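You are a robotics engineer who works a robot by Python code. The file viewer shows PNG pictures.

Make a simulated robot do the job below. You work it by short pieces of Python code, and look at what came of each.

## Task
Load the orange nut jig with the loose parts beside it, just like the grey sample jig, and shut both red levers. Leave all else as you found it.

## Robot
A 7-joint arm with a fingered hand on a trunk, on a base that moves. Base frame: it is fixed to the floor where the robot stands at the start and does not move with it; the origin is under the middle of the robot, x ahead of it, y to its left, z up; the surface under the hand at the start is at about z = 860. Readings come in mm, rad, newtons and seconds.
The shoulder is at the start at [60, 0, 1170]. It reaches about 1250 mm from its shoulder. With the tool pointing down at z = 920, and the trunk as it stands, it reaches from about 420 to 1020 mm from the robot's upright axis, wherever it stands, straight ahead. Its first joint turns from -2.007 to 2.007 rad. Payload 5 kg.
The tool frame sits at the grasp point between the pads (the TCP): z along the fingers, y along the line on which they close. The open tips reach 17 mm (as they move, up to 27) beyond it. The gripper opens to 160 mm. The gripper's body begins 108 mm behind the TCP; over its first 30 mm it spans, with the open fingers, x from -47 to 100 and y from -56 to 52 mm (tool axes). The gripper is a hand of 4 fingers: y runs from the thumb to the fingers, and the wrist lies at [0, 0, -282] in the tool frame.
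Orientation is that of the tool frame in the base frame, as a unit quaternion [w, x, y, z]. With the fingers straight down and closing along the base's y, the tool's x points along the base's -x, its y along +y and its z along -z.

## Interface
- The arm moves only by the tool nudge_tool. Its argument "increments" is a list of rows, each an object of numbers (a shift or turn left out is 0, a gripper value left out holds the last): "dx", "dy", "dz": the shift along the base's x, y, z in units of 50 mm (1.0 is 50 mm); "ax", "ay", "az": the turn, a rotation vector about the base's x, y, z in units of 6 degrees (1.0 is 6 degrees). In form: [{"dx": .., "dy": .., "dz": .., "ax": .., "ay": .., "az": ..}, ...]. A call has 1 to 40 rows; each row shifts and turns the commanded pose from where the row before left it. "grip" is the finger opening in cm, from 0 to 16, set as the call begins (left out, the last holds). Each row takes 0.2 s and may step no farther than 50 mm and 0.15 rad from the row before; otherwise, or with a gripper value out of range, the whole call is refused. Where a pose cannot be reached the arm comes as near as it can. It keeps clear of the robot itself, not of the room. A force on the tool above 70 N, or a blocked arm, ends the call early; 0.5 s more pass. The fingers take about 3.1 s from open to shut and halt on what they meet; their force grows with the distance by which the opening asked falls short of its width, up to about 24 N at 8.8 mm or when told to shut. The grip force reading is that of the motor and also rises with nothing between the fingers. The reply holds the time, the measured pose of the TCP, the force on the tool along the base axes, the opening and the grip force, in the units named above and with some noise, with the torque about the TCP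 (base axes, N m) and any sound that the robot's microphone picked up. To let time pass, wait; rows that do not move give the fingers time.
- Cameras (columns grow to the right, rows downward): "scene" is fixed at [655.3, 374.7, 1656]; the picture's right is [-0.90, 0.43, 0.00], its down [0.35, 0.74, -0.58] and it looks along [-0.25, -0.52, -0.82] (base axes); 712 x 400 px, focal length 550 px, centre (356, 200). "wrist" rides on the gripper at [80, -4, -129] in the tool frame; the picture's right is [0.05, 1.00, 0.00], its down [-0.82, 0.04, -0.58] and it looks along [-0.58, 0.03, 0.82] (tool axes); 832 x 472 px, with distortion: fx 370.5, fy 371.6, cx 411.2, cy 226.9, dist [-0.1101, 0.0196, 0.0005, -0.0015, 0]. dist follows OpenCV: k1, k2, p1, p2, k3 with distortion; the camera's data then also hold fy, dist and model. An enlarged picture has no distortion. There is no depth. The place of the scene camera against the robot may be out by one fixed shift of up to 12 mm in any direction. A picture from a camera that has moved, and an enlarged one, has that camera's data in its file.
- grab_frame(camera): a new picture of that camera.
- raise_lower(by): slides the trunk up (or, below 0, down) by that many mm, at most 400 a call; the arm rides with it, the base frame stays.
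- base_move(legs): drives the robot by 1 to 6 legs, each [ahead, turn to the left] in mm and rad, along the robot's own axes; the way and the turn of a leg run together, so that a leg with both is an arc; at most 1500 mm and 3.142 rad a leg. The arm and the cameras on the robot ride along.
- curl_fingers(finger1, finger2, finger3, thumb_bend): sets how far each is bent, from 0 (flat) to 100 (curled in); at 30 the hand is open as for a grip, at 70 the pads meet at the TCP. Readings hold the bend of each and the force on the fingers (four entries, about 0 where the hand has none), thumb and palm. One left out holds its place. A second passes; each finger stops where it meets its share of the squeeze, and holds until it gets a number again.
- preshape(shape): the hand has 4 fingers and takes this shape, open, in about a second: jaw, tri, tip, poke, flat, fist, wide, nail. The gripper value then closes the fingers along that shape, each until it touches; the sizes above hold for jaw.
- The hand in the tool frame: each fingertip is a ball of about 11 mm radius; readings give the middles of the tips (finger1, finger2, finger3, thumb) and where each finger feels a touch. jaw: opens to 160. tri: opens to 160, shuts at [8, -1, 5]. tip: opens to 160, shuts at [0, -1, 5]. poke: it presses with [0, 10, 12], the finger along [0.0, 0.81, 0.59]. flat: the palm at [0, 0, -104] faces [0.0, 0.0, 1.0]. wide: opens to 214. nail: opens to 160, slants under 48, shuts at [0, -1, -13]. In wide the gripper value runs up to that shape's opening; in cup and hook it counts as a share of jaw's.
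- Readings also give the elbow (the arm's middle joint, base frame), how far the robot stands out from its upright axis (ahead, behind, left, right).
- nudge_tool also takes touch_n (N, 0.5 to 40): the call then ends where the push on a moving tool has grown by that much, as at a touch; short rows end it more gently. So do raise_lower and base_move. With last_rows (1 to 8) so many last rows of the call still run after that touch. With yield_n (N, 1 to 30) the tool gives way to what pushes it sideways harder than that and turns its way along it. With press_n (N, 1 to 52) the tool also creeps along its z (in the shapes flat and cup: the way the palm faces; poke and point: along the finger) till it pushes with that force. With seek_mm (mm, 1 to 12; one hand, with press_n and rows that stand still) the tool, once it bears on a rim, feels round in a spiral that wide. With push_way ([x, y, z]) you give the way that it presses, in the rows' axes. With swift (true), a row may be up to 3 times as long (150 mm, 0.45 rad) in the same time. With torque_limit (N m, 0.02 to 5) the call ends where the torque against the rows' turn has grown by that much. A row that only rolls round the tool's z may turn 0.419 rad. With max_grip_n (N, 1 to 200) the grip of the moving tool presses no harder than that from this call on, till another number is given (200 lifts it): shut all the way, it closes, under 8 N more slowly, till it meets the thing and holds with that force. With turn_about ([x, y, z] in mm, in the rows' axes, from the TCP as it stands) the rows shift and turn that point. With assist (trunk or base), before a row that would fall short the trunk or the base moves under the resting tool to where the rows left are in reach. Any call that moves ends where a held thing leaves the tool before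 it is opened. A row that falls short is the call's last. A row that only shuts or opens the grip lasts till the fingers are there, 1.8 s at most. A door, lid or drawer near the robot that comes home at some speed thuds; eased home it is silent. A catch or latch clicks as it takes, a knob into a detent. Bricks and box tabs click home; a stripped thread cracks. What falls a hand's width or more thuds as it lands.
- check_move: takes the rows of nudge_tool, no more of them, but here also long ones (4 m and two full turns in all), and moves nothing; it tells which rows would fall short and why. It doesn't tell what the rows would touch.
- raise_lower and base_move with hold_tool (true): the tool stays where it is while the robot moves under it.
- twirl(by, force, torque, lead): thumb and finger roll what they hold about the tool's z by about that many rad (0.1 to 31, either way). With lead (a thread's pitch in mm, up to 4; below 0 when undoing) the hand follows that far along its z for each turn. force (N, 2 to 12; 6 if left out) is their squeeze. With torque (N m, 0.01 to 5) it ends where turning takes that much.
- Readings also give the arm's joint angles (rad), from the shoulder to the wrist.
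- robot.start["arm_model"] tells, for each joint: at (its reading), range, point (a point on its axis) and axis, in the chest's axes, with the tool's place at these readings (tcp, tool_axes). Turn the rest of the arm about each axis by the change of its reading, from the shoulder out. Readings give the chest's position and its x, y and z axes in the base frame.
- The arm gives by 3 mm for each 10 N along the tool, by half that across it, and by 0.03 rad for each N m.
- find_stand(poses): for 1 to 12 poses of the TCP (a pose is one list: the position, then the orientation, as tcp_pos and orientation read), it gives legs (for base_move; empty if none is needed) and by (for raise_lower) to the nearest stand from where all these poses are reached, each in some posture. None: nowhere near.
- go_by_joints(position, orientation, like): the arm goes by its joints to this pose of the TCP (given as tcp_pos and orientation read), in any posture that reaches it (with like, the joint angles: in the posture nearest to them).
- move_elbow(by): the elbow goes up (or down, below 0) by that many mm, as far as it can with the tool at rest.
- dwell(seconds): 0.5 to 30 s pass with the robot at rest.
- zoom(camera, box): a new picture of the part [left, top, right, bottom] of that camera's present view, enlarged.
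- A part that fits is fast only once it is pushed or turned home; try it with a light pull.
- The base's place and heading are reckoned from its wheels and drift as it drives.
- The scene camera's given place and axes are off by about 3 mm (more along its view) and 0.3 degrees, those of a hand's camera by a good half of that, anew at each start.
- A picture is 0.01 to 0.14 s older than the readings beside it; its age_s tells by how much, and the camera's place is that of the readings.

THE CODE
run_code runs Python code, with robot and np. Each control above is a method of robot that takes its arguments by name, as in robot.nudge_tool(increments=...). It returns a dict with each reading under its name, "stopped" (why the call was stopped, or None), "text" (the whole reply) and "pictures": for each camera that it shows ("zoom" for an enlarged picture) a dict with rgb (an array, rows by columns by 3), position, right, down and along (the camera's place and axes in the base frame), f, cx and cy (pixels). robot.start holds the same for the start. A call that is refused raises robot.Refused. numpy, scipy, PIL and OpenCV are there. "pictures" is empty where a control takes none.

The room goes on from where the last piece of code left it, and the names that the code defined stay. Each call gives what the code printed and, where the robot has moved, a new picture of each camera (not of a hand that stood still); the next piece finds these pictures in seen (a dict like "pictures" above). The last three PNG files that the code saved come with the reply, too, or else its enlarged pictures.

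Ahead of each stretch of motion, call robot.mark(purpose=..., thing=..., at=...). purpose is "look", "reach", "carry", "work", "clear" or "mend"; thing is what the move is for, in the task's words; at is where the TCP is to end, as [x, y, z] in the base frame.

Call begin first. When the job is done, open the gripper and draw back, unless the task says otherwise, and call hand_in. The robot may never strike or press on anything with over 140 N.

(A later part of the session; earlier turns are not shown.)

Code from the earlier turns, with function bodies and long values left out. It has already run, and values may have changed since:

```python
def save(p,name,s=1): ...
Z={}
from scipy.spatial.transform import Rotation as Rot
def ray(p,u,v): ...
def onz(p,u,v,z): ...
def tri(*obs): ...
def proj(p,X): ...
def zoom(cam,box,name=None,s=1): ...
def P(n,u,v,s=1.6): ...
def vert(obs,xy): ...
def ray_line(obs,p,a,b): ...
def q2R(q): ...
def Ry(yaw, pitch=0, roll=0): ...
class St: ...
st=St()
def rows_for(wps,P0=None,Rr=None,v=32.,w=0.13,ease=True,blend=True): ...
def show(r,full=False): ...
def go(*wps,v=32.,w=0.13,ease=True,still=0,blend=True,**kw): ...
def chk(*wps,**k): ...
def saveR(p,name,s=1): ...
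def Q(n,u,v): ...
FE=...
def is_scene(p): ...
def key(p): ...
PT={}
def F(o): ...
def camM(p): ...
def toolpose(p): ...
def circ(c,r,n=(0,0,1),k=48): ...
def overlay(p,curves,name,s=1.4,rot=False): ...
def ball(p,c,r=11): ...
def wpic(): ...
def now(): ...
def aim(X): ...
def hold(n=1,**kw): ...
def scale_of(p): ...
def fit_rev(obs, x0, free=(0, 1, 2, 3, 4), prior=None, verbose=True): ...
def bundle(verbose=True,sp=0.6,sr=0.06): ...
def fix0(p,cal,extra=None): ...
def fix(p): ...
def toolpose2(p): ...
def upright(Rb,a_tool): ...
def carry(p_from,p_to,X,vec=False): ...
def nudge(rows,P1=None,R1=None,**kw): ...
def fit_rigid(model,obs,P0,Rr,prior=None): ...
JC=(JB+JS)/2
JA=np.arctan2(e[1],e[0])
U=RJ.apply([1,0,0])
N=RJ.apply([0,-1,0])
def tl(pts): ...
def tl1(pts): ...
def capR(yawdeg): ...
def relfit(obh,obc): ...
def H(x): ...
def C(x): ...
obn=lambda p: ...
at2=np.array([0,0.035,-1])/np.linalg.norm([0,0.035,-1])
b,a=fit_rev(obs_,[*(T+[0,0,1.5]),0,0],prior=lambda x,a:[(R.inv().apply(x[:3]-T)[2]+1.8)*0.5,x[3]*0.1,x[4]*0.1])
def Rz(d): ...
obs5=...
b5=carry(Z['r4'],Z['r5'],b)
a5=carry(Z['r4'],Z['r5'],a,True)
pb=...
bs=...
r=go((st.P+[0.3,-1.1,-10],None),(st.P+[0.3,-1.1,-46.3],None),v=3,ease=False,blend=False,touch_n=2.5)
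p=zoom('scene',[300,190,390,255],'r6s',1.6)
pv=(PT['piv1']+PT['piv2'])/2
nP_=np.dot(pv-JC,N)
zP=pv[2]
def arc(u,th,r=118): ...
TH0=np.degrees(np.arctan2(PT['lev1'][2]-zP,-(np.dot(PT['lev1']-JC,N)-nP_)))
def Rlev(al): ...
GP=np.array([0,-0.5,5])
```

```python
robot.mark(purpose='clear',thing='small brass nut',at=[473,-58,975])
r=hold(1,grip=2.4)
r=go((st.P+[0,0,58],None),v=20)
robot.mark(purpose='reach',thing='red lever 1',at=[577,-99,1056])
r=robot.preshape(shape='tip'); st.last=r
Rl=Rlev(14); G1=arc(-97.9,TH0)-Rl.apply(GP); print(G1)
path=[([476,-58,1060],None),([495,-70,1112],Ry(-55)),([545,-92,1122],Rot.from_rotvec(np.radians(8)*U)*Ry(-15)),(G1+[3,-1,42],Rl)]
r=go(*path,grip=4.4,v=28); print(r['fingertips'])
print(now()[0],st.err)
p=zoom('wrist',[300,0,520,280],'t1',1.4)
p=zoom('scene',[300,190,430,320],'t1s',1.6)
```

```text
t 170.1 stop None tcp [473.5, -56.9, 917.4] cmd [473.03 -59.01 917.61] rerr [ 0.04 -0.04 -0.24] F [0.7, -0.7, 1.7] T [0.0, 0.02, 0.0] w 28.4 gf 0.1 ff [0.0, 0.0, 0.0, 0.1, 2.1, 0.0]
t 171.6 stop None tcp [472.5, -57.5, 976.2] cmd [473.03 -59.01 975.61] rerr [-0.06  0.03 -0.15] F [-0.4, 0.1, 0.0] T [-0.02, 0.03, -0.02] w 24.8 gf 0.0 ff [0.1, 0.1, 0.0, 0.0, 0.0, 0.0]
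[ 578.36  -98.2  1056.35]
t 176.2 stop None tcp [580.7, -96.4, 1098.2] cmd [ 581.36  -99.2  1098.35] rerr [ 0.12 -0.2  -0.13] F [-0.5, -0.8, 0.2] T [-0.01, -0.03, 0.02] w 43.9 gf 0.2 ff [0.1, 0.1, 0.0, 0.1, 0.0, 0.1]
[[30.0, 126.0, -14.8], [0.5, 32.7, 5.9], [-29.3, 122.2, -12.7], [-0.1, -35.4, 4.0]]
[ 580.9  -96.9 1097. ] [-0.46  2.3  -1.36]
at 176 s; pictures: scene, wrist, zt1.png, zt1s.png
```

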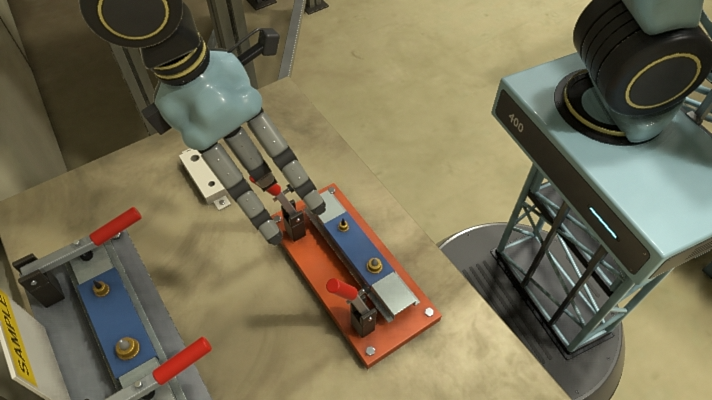

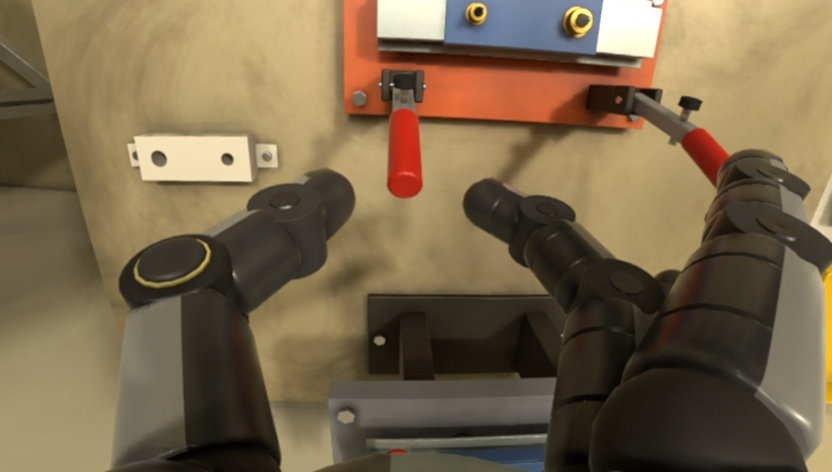

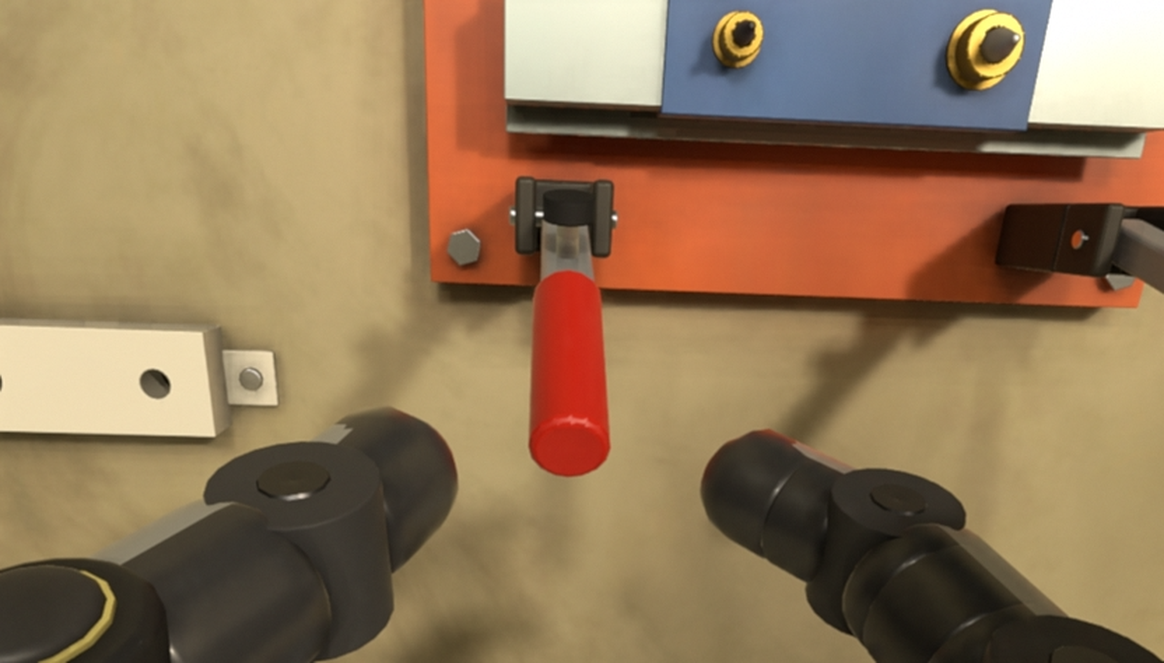

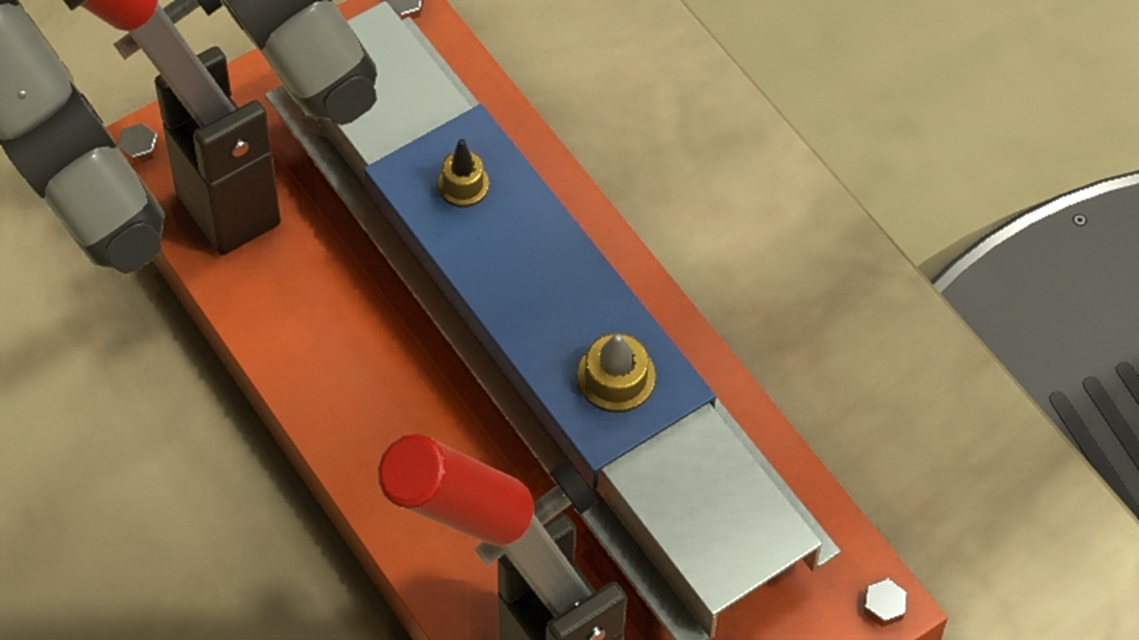

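```python
T,R=toolpose(Z['t1']); top=onz(*F(Q('t1',569,449)),PT['lev1'][2]); print(top,PT['lev1'])
d=G1+(top-PT['lev1'])-T; print(d)
r=go((st.P+d,None),v=16)
r=hold(2,grip=0,max_grip_n=14); print(r['fingertips'],r['touch'])
p=zoom('wrist',[320,130,500,270],'t2',1.4)
OFF=st.P-G1; print(OFF)
```

```text
[ 582.15  -97.55 1065.2 ] [ 582.16  -97.89 1065.2 ]
[ -2.55  -0.95 -40.64]
t 177.6 stop None tcp [578.2, -97.8, 1056.3] cmd [ 578.8  -100.15 1057.71] rerr [ 0.12 -0.2  -0.13] F [-0.1, -0.8, 0.2] T [-0.05, 0.02, -0.02] w 43.9 gf 0.0 ff [0.1, 0.1, 0.1, 0.0, 0.0, 0.0]
t 179.9 stop None tcp [578.3, -97.9, 1055.9] cmd [ 578.8  -100.15 1057.71] rerr [ 0.12 -0.2  -0.13] F [0.5, -0.1, 0.4] T [0.01, 0.01, -0.02] w 14.5 gf 13.9 ff [0.0, 11.2, 0.1, 0.0, 11.5, 0.0]
[[31.1, 107.2, -1.2], [0.2, 16.2, 5.9], [-30.2, 107.0, -1.6], [0.1, -19.1, 3.9]] [None, [0.5, 7.9, 4.9], None, [1.7, -9.7, 4.8]]
[ 0.45 -1.95  1.36]
at 180 s; pictures: scene, wrist, zt2.png
```

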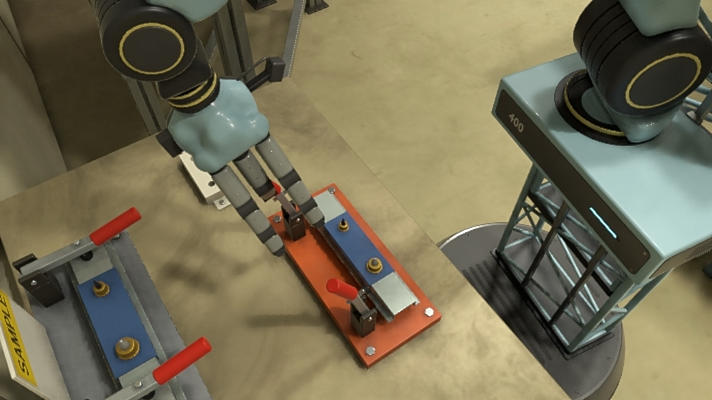

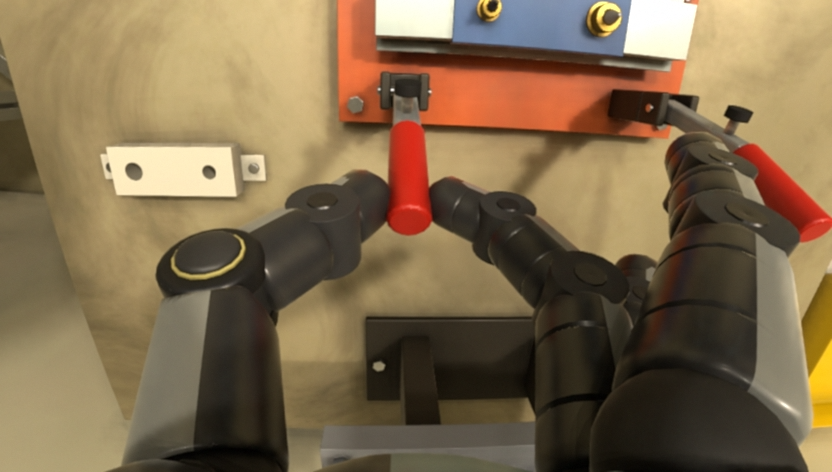

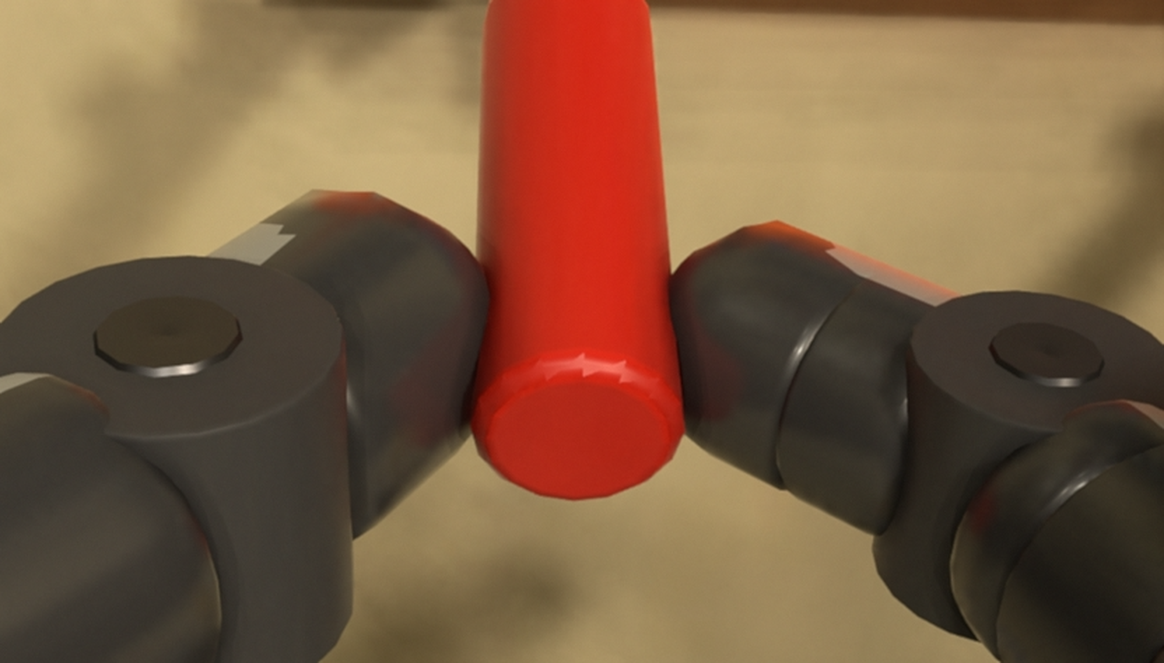

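```python
robot.mark(purpose='work',thing='red lever 1',at=list(map(float,arc(-97.9,4)-Rl.apply(GP))))
def arcpath(u,t0,t1,n=24): return [(arc(u,t)-Rl.apply(GP)+OFF,None) for t in np.linspace(t0,t1,n+1)[1:]]
r=go(*arcpath(-97.9,TH0,20),v=14,blend=False); print(r['fingertips'],r['touch']); print(r['text'][-300:])
p=zoom('wrist',[280,60,560,400],'t3',1.4)
p=zoom('scene',[270,150,420,290],'t3s',1.6)
```

```text
t 183.6 stop None tcp [428.4, -119.9, 985.9] cmd [ 429.12 -123.31  987.26] rerr [ 0.13 -0.2  -0.02] F [1.2, 1.1, 1.0] T [0.0, -0.07, 0.01] w 12.8 gf 11.8 ff [0.1, 9.1, 0.0, 0.1, 8.1, 0.1]
[[29.9, 95.1, 4.7], [0.2, 16.2, 5.9], [-30.1, 95.1, 5.1], [-0.5, -18.5, 3.4]] [None, [-0.1, 7.7, 7.6], None, [0.4, -7.7, 6.3]]

joints allow a turn about the tool's z of: [6.283, -2.269]
trunk travel left (down, up): [-526.0, 464.0]
robot x, y, heading: [-2.0, 0.2, 0.006]
stands out: [557.0, 310.0, 350.0, 350.0]
chest position: [0.5, -0.6, 1170.7]
chest axes: [[1.0, 0.0, -0.0001], [0.0, 1.0, -0.0002], [0.0001, 0.0002, 1.0]]
at 184 s; pictures: scene, wrist, zt3.png, zt3s.png
```

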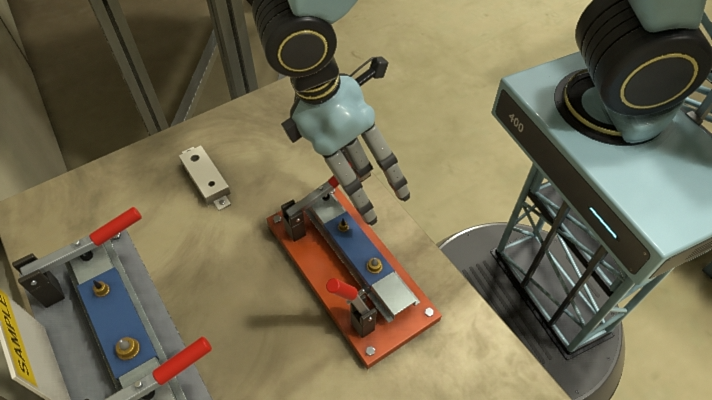

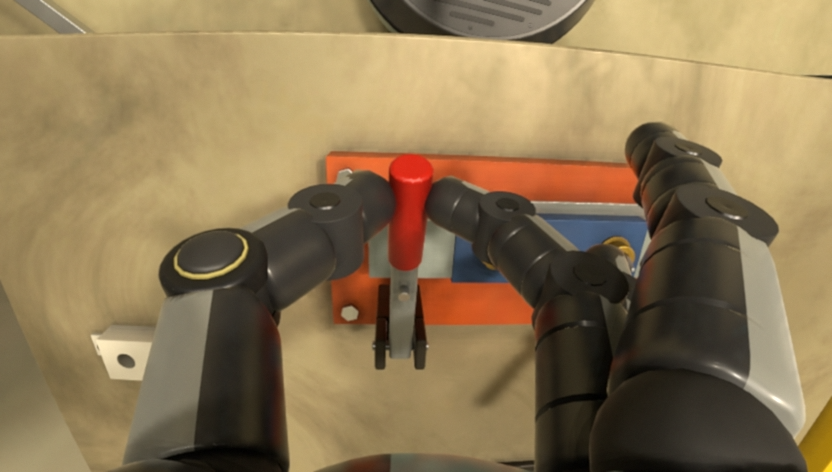

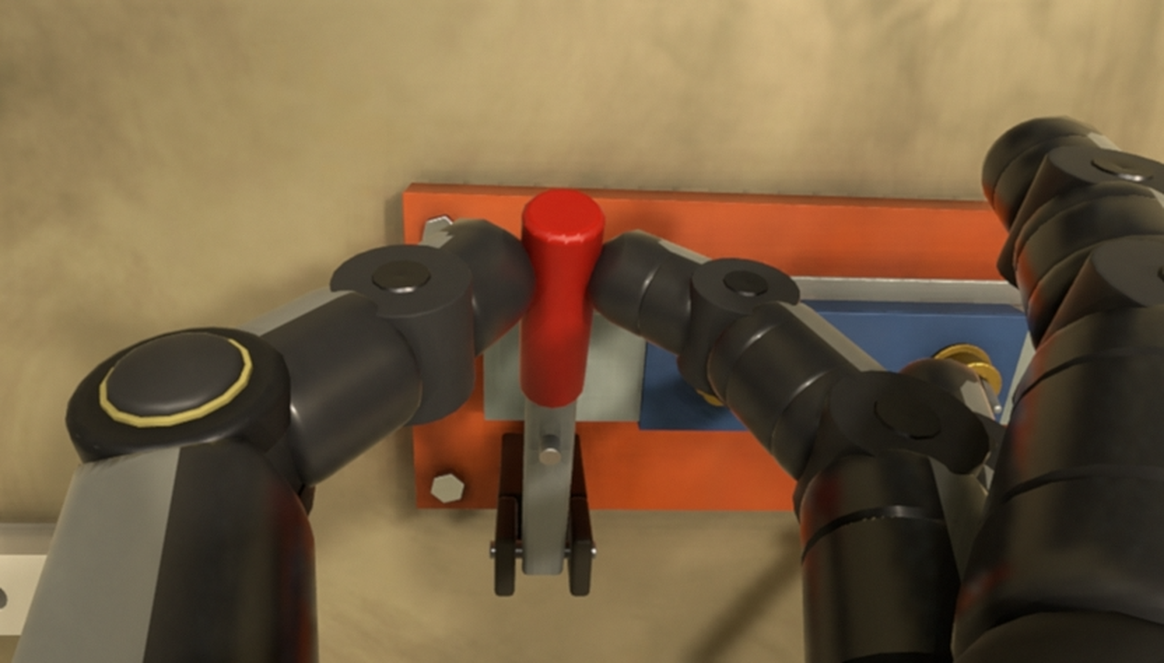

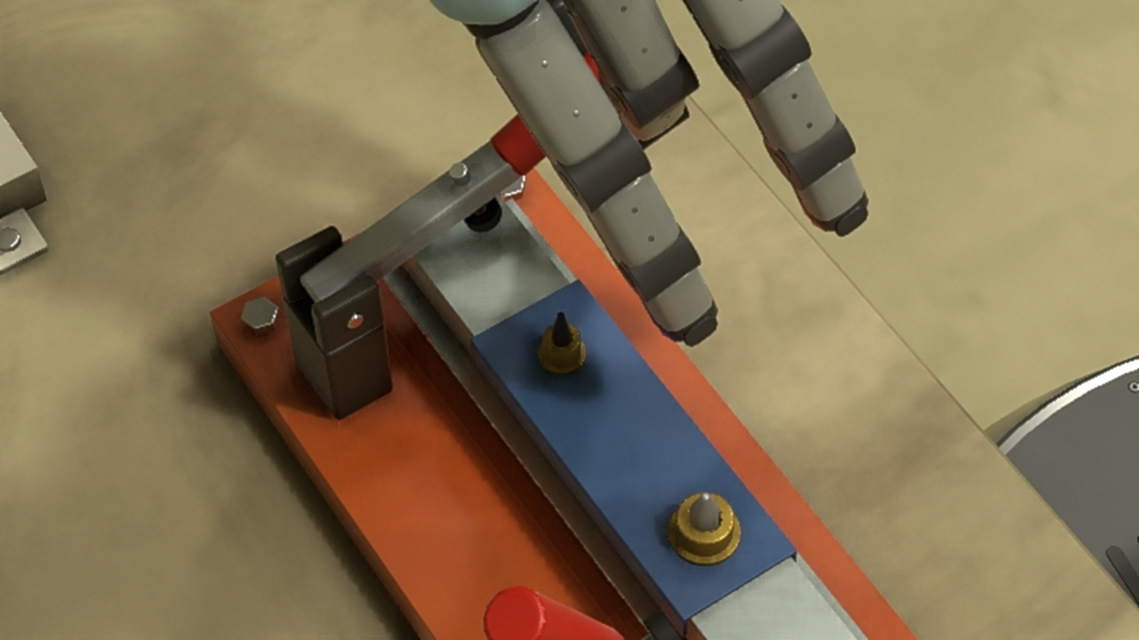

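```python
pvS=tri(F(P('s2',215,403)),F((Z['d'],221,408)),F(Q('w1a',343,648)))
en=tri(F((Z['d'],125,125)),F(Q('w1a',213,377)),F(P('s3',417,70)))
en2=tri(F((Z['d'],744,57)),F(P('s1',997,276)))
sp=tri(F((Z['d'],161,313)),F(Q('w1a',237,598)),F(P('s3',233,160)))
tipb=tri(F(P('s2',604,389)),F((Z['d'],304,293)),F(Q('w1a',605,543)))
print(pvS,en,en2,sp,tipb)
print('end above pin tip',en[0][2]-tipb[0][2],'pivot below tip',tipb[0][2]-pvS[0][2],'orange: tip-pivot',PT['jb'][2]-zP)
print(np.degrees(np.arcsin((en[0][2]-pvS[0][2])/132.6)))
```

```text
(array([ 860.99,  -38.29, 1090.4 ]), [0.13, 0.31, 0.22]) (array([ 733.55,  -74.72, 1101.76]), [0.37, 0.3, 0.41]) (array([ 703.06,  118.72, 1102.89]), [0.13, 0.13]) (array([ 805.68,  -63.39, 1102.29]), [0.19, 0.4, 0.32]) (array([ 797.45,   -8.35, 1095.55]), [0.19, 0.33, 0.2])
end above pin tip 6.207395853911294 pivot below tip 5.151371788069582 orange: tip-pivot 4.450909758209377
4.9140876457828435
at 184 s; pictures: none, as the robot has not moved
```

```python
r=go(*arcpath(-97.9,20,3,8),v=3.5,ease=False,blend=False,touch_n=8); print(r['fingertips'],r['touch']); print(r['text'])
p=zoom('wrist',[280,60,560,400],'t4',1.4)
p=zoom('scene',[270,160,440,330],'t4s',1.6)
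```

```text
t 186.0 stop stopped in row 9: the force on the tool changed by as much as was asked; the commanded pose now lies on the row's line, as far along as the tool got tcp [423.6, -121.2, 964.9] cmd [ 423.48 -124.19  964.95] rerr [ 0.15 -0.2   0.09] F [1.3, 2.5, 3.1] T [0.06, -0.01, -0.01] w 8.4 gf 4.9 ff [0.1, 3.7, 0.0, 0.0, 1.8, 0.0]
[[30.1, 104.2, -0.4], [-0.6, 10.2, 3.5], [-30.0, 104.4, 0.6], [0.7, -12.5, 2.3]] [None, [-3.2, 4.7, 13.4], None, [-0.2, -5.1, 10.1]]
t: 186.0
tcp_pos: [423.6, -121.2, 964.9]
orientation: [-0.121, -0.075, 0.99, 0.009]
ft_force: [1.3, 2.5, 3.1]
wrist_torque: [0.06, -0.01, -0.01]
width: 8.4
grasp_force: 4.9
shape: tip
bend: [20.0, 71.0, 20.0, 68.0]
finger forces: [0.1, 3.7, 0.0, 0.0, 1.8, 0.0]
fingertips: [[30.1, 104.2, -0.4], [-0.6, 10.2, 3.5], [-30.0, 104.4, 0.6], [0.7, -12.5, 2.3]]
touch: [-, [-3.2, 4.7, 13.4], -, [-0.2, -5.1, 10.1]]
joint angles: [0.38, 0.326, 0.119, 2.346, -0.154, 0.714, -1.855]
elbow: [246.7, -70.2, 1630.5]
joints allow a turn about the tool's z of: [6.283, -2.269]
trunk travel left (down, up): [-526.0, 464.0]
robot x, y, heading: [-2.0, 0.2, 0.006]
stands out: [550.0, 310.0, 350.0, 350.0]
chest position: [0.4, -0.5, 1170.6]
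chest axes: [[1.0, 0.0, 0.0], [0.0, 1.0, -0.0002], [0.0, 0.0002, 1.0]]
stopped in row 9: the force on the tool changed by as much as was asked; the commanded pose now lies on the row's line, as far along as the tool got
at 186 s; pictures: scene, wrist, zt4.png, zt4s.png
```

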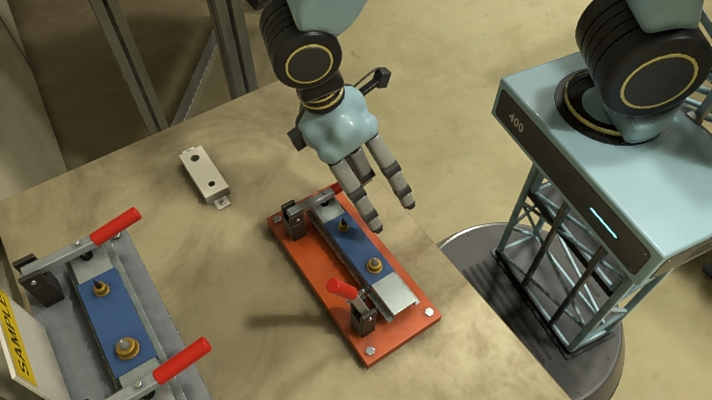

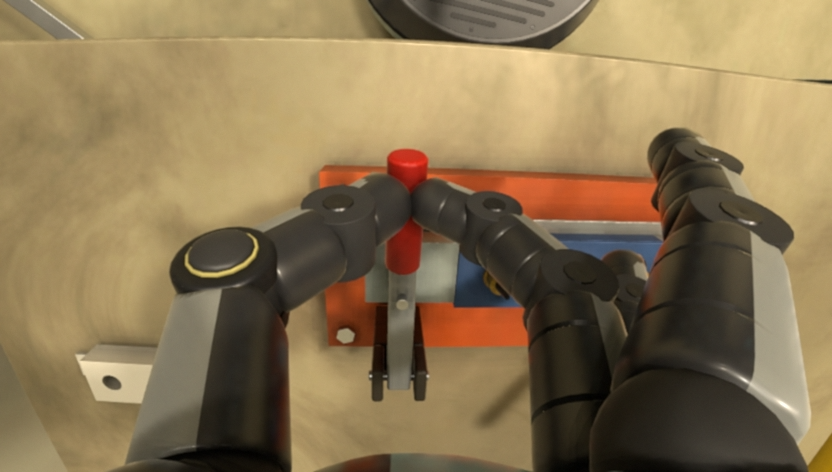

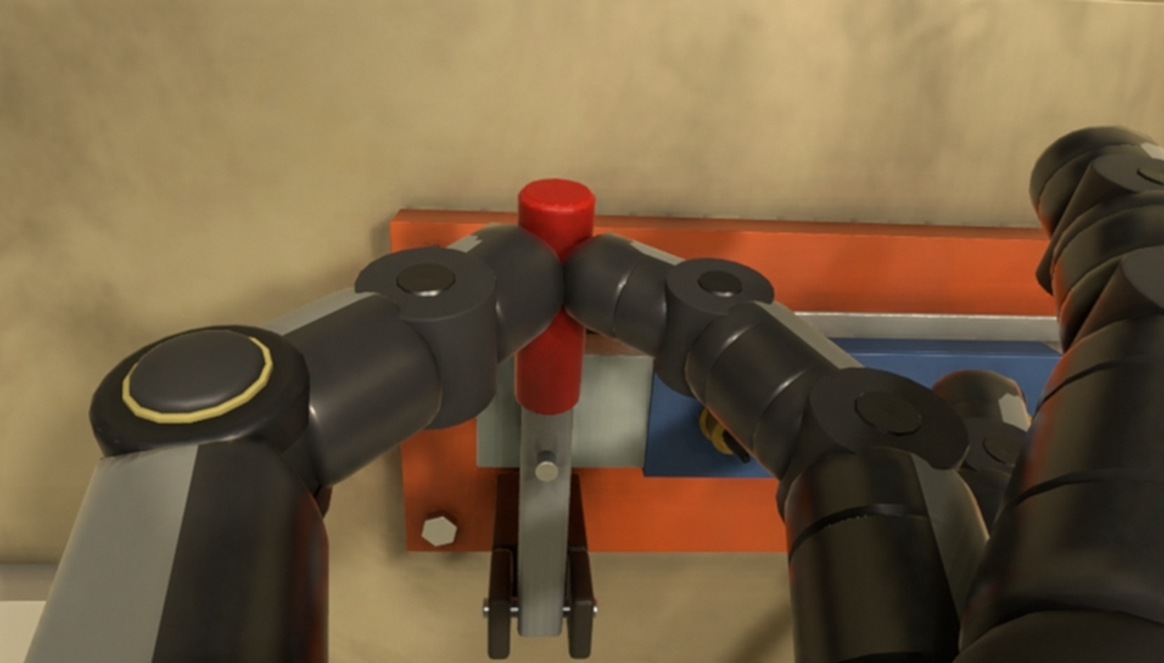

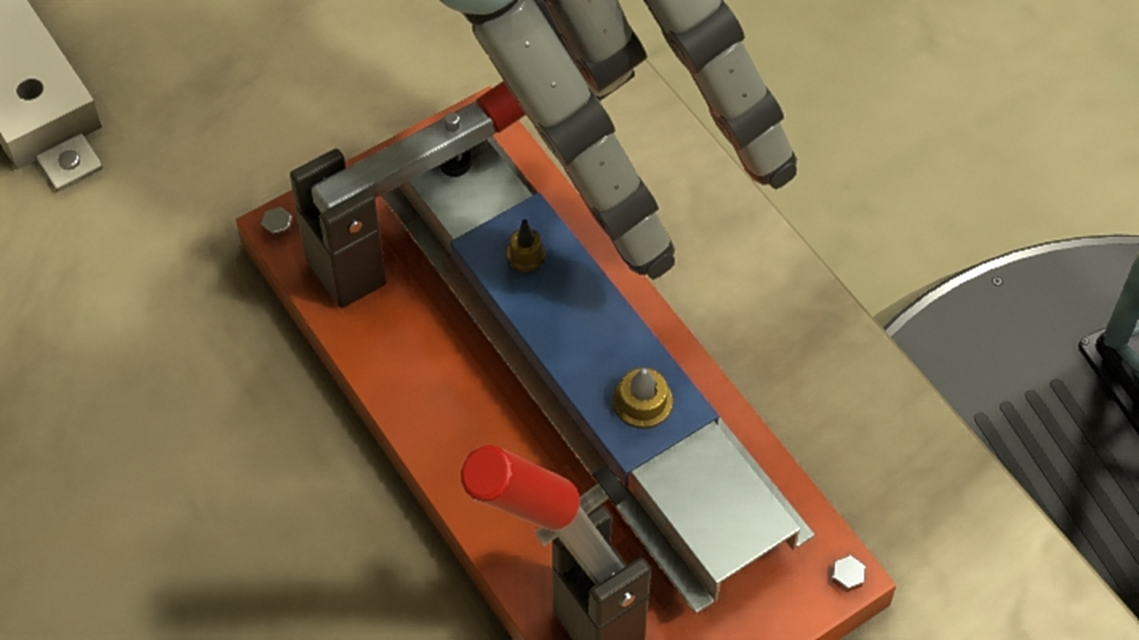

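```python
FE['piv1'].append(Q('t4',597,610)); FE['jc2'].append(Q('t4',408,551)); FE['jbolt2'].append(Q('t4',439,532)); FE['jc'].append(Q('t4',391,222))
bundle(['piv1','jc2','jc'])
def nz(X): return np.round([np.dot(X-JC,U),np.dot(X-JC,N),X[2]],1)
def onu(ob,u):
    o,d=ray(*F(ob)); return o+d*(u-np.dot(o-JC,U))/np.dot(d,U)
s=tri(F(Q('t4',546,466)),F(P('t4s',453,119))); print('spindle top',nz(s[0]),s[1],'above pivot',s[0][2]-PT['piv1'][2],'sample',sp[0][2]-pvS[0][2], nz(onu(P('t4s',453,119),-98)))
o,d=ray(*F(Q('t4',556,193))); 
for th in (0,2,4,5,6,8):
    X=arc(-98,th,132.6); print(th,proj(fix(Z['t4']),X)*1.4)
p=zoom('scene',[360,245,425,320],'t4t',1.6)
p=zoom('scene',[275,175,355,245],'t4u',1.6)
```

```text
wrist [ 1.12 -0.47  0.37 -0.08 -0.14  0.11] [0.35 0.76 0.95 0.05 0.05 0.05] scene [-0.19  1.7   6.8   0.11  0.08 -0.18] [1.14 1.5  1.25 0.09 0.07 0.06]
jc [ 438.66 -171.72  881.91] [0.41 0.66 1.38] [0.7, 0.3, 0.7, 0.3, 0.7, 0.3, 0.4, 0.5, 0.4]
piv1 [534.41 -87.14 940.86] [0.35 0.49 1.27] [0.7, 0.5, 0.7, 0.6, 0.6, 1.1]
jc2 [ 571.36 -151.38  881.79] [0.37 0.62 1.36] [0.6, 0.6, 0.2, 0.6, 0.1]
spindle top [-97.8  -0.4 950.6] [0.06, 0.06] above pivot 9.721893715372289 sample 11.886900757112471 [-98.   -0.5 950.3]
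0 [553.3  182.39]
2 [553.9  186.21]
4 [554.5  190.93]
5 [554.81 193.65]
6 [555.11 196.61]
8 [555.72 203.32]
at 186 s; pictures: zt4t.png, zt4u.png
```

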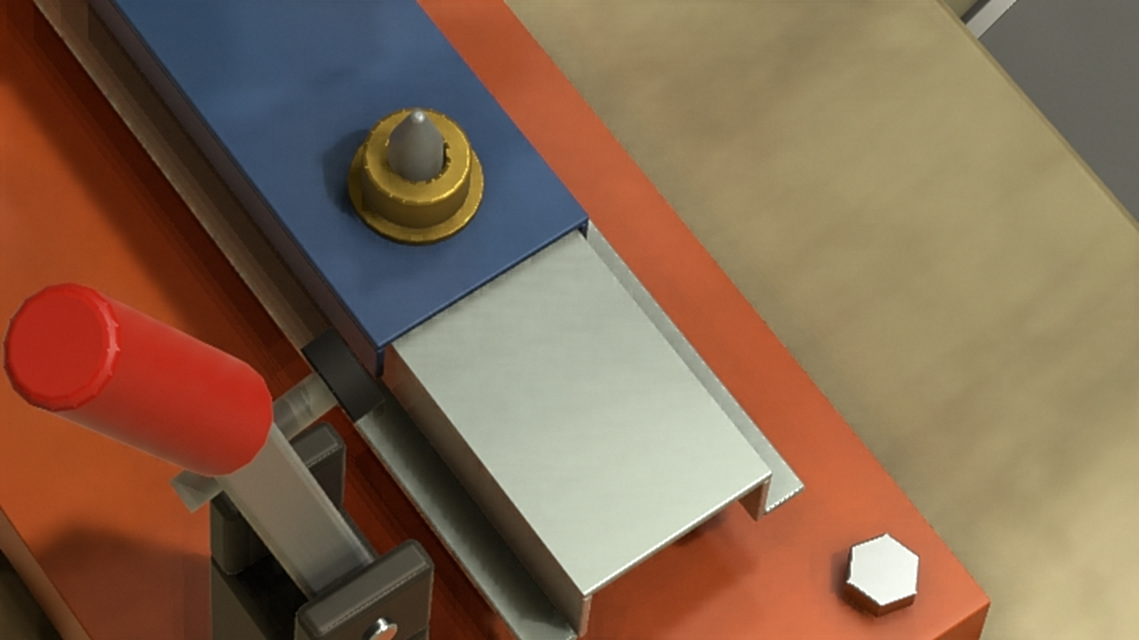

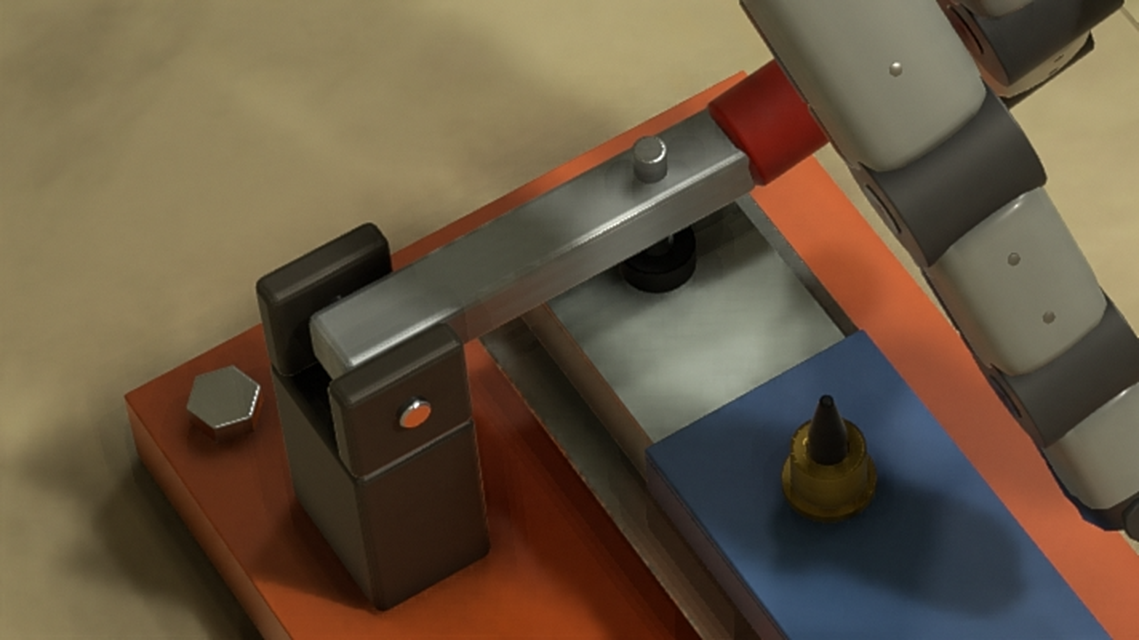

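```python
p=zoom('scene',[10,205,150,295],'sl1',1.6)
p=zoom('scene',[90,330,220,400],'sl2',1.6)
```

```text
at 186 s; pictures: zsl1.png, zsl2.png
```

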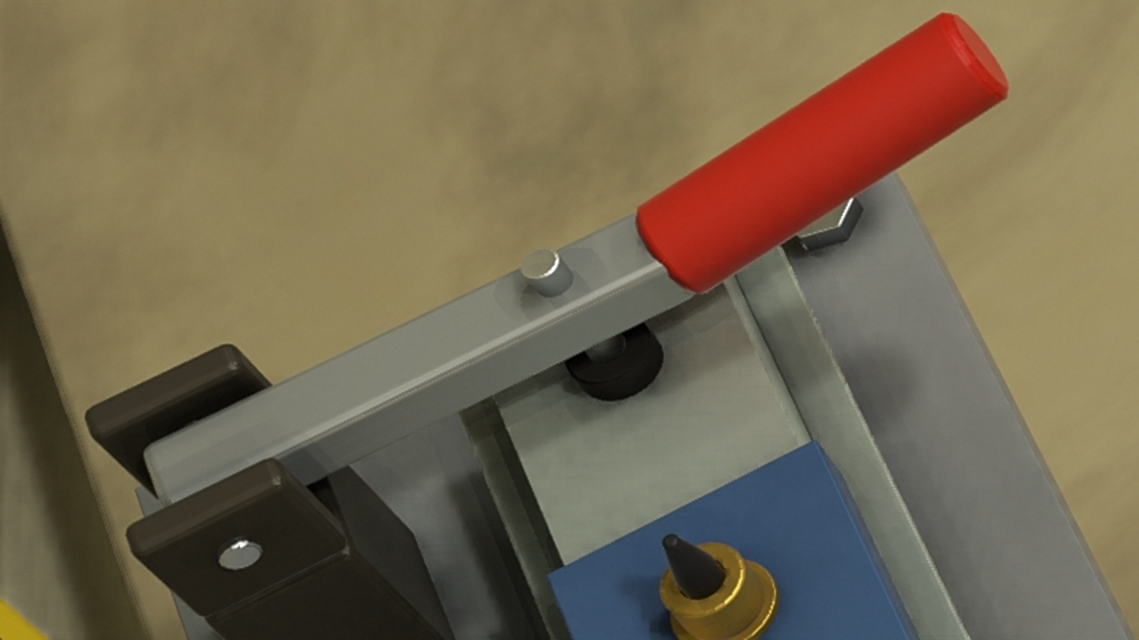

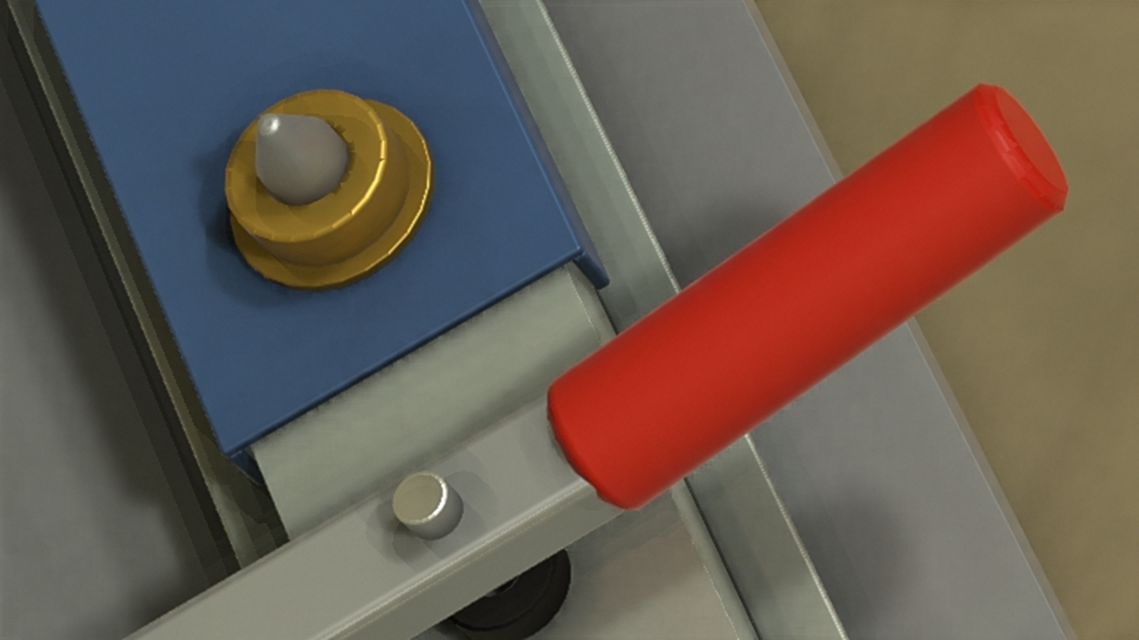

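```python
stp=tri(F(P('s1',447,263)),F((Z['d'],524,272)))[0]; e=stp-tipb[0]; e[2]=0; US=e/np.linalg.norm(e); NS_=np.array([US[1],-US[0],0]); print(np.degrees(np.arctan2(US[1],US[0])))
SC=(stp+tipb[0])/2
def onus(ob,u):
    o,d=ray(*F(ob)); X=o+d*(u-np.dot(o-SC,U))/np.dot(d,U); return np.array([np.dot(X-SC,U),np.dot(X-SC,N),X[2]])
def onuo(ob,u): return nz(onu(ob,u))
a_,b_=onus(P('sl1',160,446),-104),onus(P('sl1',635,215),-104); print('sample far edge',a_,b_,np.degrees(np.arctan2(b_[2]-a_[2],a_[1]-b_[1])))
a_,b_=onuo(P('t4u',322,311),-104),onuo(P('t4u',708,110),-104); print('orange far edge',a_,b_,np.degrees(np.arctan2(b_[2]-a_[2],a_[1]-b_[1])))
print('sample pivot',onus(P('sl1',240,555),-80.5),'spindle',onus(P('sl1',540,265),-98),'pad low',onus(P('sl1',612,400),-90))
print('orange pivot',onuo(P('t4u',416,414),-80.5),'spindle',onuo(P('t4u',649,152),-98),'pad low',onuo(P('t4u',656,292),-90))
print('sample cap corner',onus(P('sl1',549,575),-64.5),'orange',onuo(P('t4u',646,450),-64.5))
```

```text
98.63829328563824
sample far edge [-104.     62.1  1094.63] [-104.    -15.07 1095.22] 0.4357292229059268
orange far edge [-104.    62.1  945.2] [-104.   -15.6  944.4] -0.5898970918040807
sample pivot [ -80.5    57.94 1090.38] spindle [ -98.      0.11 1101.46] pad low [ -90.      2.97 1071.31]
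orange pivot [-80.5  58.  939.5] spindle [-98.    0.  950.6] pad low [-90.    5.1 921.8]
sample cap corner [ -64.5   22.2 1070.1] orange [-64.5  23.3 919. ]
at 186 s; pictures: none, as the robot has not moved
```

```python
robot.mark(purpose='clear',thing='red lever 1',at=[430,-115,1030])
r=go((st.P+[3,0,30],None),grip=4.4,v=12)
robot.mark(purpose='reach',thing='red lever 2',at=[547,96,1056])
TH2=TH0-1.1
G2=arc(98.1,TH2)-Rl.apply(GP); print(G2)
path=[([440,-100,1050],None),([505,35,1118],None),(G2+[0,-3,48],None),(G2+[2,-2,38],None)]
r=go(*path,v=28); print(r['fingertips'])
print(now()[0],st.err)
p=zoom('wrist',[300,0,520,280],'u1',1.4)
p=zoom('scene',[275,160,375,245],'u1s',1.6)
```

```text
t 187.4 stop None tcp [425.8, -123.1, 995.0] cmd [ 426.48 -124.19  994.95] rerr [ 0.02 -0.21 -0.  ] F [-1.4, 0.4, 0.3] T [0.03, 0.02, -0.01] w 43.3 gf 0.0 ff [0.1, 0.0, 0.1, 0.1, 0.0, 0.1]
[ 546.27   95.17 1057.11]
t 190.6 stop None tcp [547.9, 94.4, 1095.8] cmd [ 548.27   93.17 1095.11] rerr [ 0.    0.02 -0.  ] F [-0.4, 0.7, -0.8] T [-0.01, 0.04, 0.01] w 43.1 gf 0.1 ff [0.1, 0.0, 0.0, 0.1, 0.0, 0.0]
[[30.4, 124.7, -14.4], [0.1, 31.6, 5.9], [-30.1, 124.3, -15.3], [-0.5, -35.0, 3.8]]
[ 547.48   94.92 1094.3 ] [-0.79  1.75 -0.82]
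at 191 s; pictures: scene, wrist, zu1.png, zu1s.png
```

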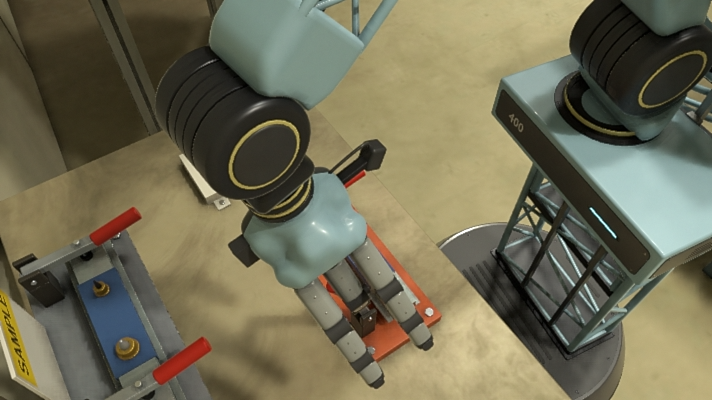

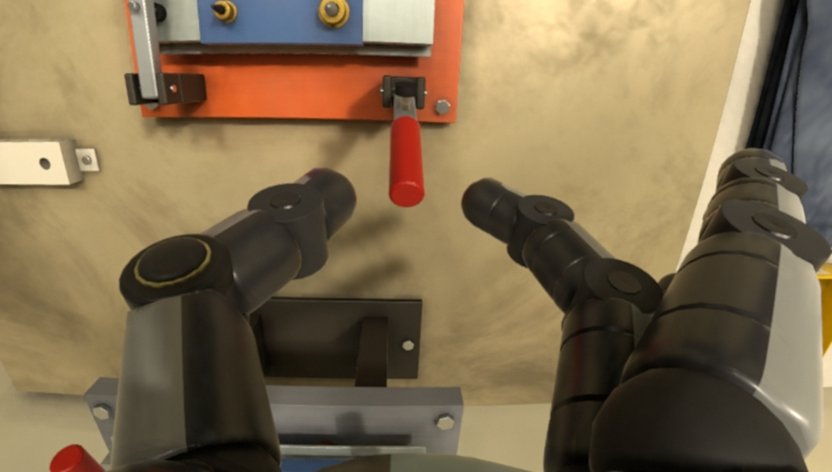

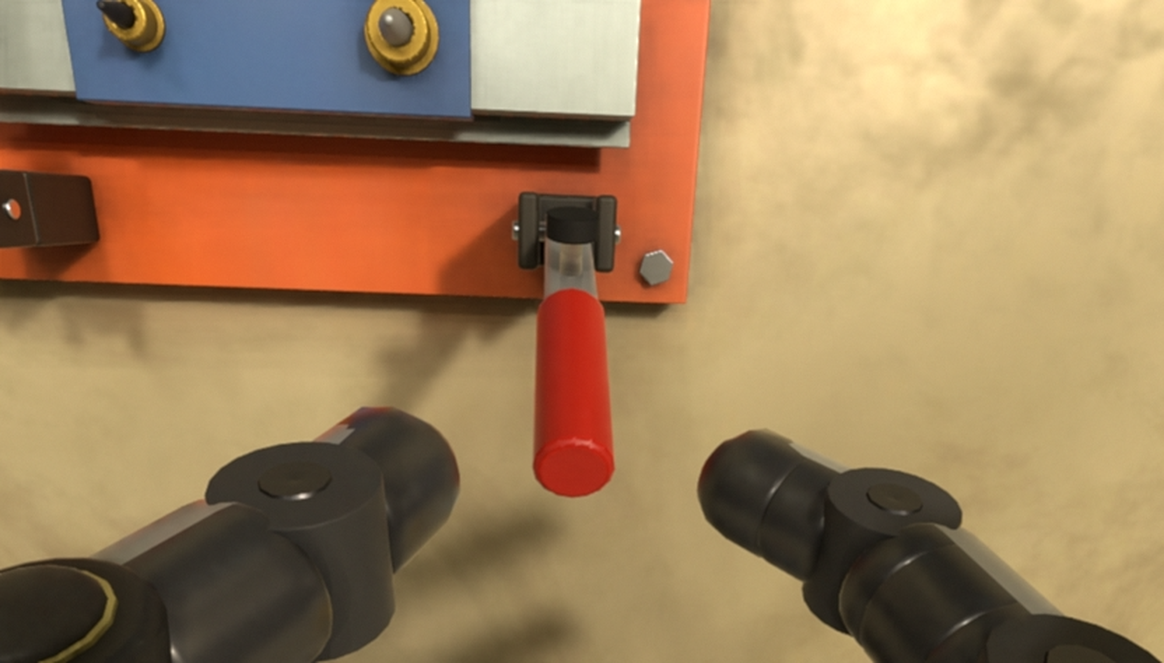

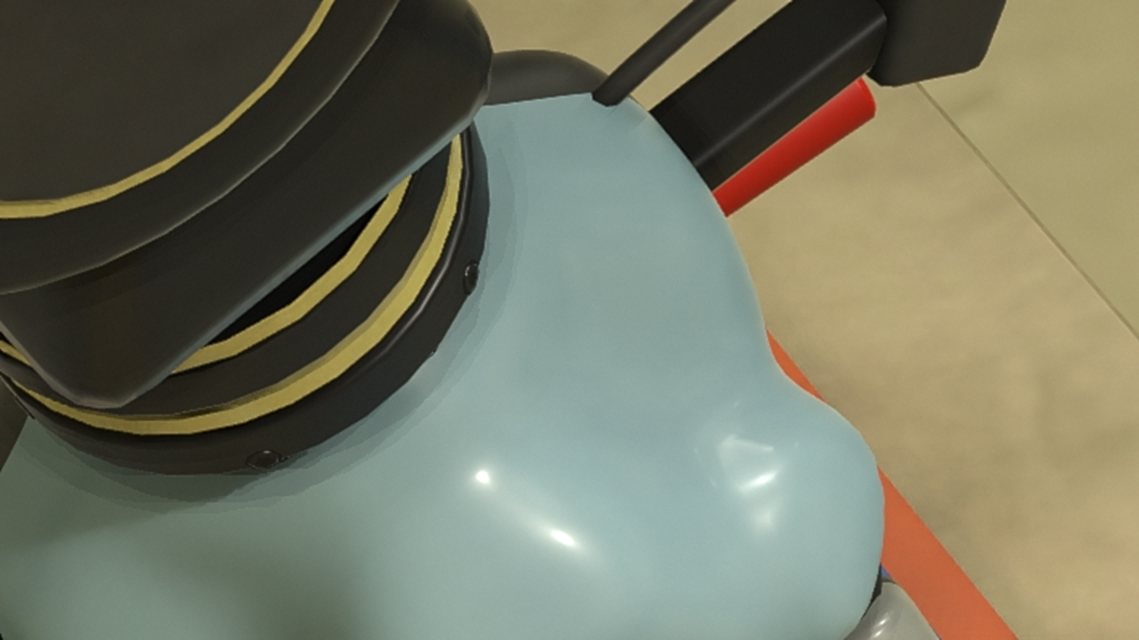

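```python
T,R=toolpose(Z['u1']); top=onz(*F(Q('u1',574,470)),PT['lev1'][2]); print(top,arc(98.1,TH0,132.6))
d=G2+(top-arc(98.1,TH0,132.6))-T; print(d)
r=go((st.P+d,None),v=16)
r=hold(2,grip=0,max_grip_n=14); print(r['fingertips'],r['touch'])
OFF=st.P-G2; OFF[1]=max(OFF[1],-1.8); print(OFF)
robot.mark(purpose='work',thing='red lever 2',at=list(map(float,arc(98.1,3.5)-Rl.apply(GP))))
r=go(*arcpath(98.1,TH2,17),v=14,blend=False); print(r['fingertips'],r['touch'])
if not r['stopped']:
    r=go(*arcpath(98.1,17,1,8),v=3.5,ease=False,blend=False,touch_n=8); print(r['fingertips'],r['touch']); print(r['text'][-260:])
p=zoom('wrist',[280,60,560,400],'u4',1.4)
p=zoom('scene',[310,230,450,345],'u4s',1.6)
```

```text
[ 552.06   96.08 1064.69] [ 552.19   95.76 1065.2 ]
[ -1.34   0.57 -37.69]
t 191.9 stop None tcp [547.2, 95.9, 1057.5] cmd [ 546.93   93.74 1057.42] rerr [ 0.01 -0.1  -0.  ] F [-0.7, -0.8, 1.1] T [0.02, 0.0, 0.02] w 43.1 gf 0.1 ff [0.1, 0.0, 0.0, 0.1, 0.0, 0.0]
t 194.6 stop None tcp [546.7, 96.1, 1057.1] cmd [ 546.93   93.74 1057.42] rerr [ 0.13 -0.2  -0.02] F [-0.4, -0.1, -0.2] T [-0.01, -0.02, 0.02] w 15.0 gf 14.3 ff [0.1, 11.8, 0.0, 0.0, 11.9, 0.1]
[[29.6, 98.3, 2.3], [-0.4, 16.3, 5.9], [-30.2, 100.2, 1.6], [0.8, -18.7, 3.2]] [None, [-1.2, 8.9, 6.3], None, [-1.7, -9.0, 3.1]]
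[ 0.66 -1.43  0.31]
t 198.0 stop stopped in row 15: the held thing left the tool; the commanded pose is now the measured one tcp [406.3, 72.3, 1003.1] cmd [ 407.1    72.1  1002.95] rerr [ 0.03 -0.33 -0.01] F [0.6, -0.7, 0.6] T [-0.04, -0.02, 0.01] w 0.0 gf 0.0 ff [0.1, 0.0, 0.0, 0.0, 0.1, 0.0]
Traceback (most recent call last):
  File "code106", line 8, in <module>
    r=go(*arcpath(98.1,TH2,17),v=14,blend=False); print(r['fingertips'],r['touch'])
                                                                        ~^^^^^^^^^
KeyError: 'touch'
at 198 s; pictures: scene, wrist
```

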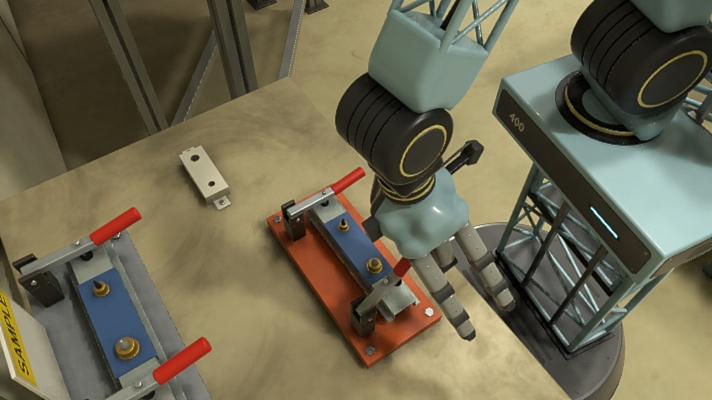

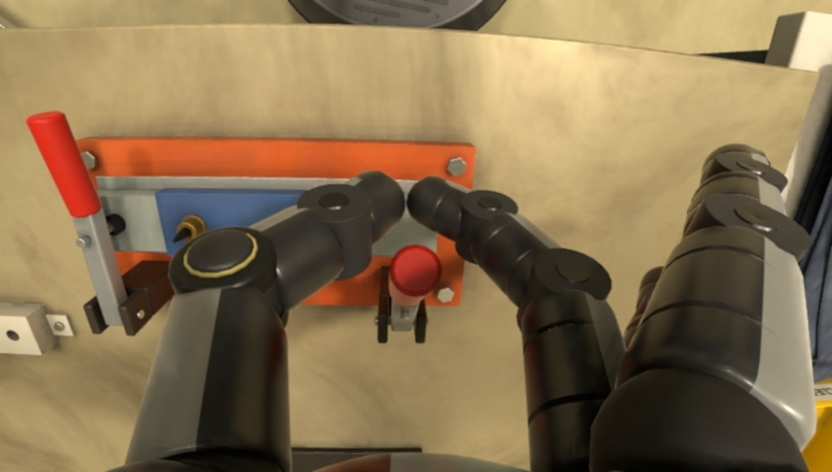

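```python
st.P=np.array([406.3,72.3,1003.1])
p=zoom('wrist',[320,150,500,350],'u5',1.4)
p=zoom('scene',[330,240,450,345],'u5s',1.6)
X=onu((seen['wrist'],415,270),98.1)
for th in (35,40,45,50,55): print(th,proj(fix(seen['wrist']),arc(98.1,th,132.6)),proj(fix(seen['scene']),arc(98.1,th,132.6)))
```

```text
35 [410.96 198.77] [431.16 243.27]
40 [411.36 225.83] [427.77 242.24]
45 [411.6  256.69] [423.77 241.72]
50 [411.66 290.74] [419.18 241.75]
55 [411.52 326.99] [414.   242.33]
at 198 s; pictures: zu5.png, zu5s.png
```

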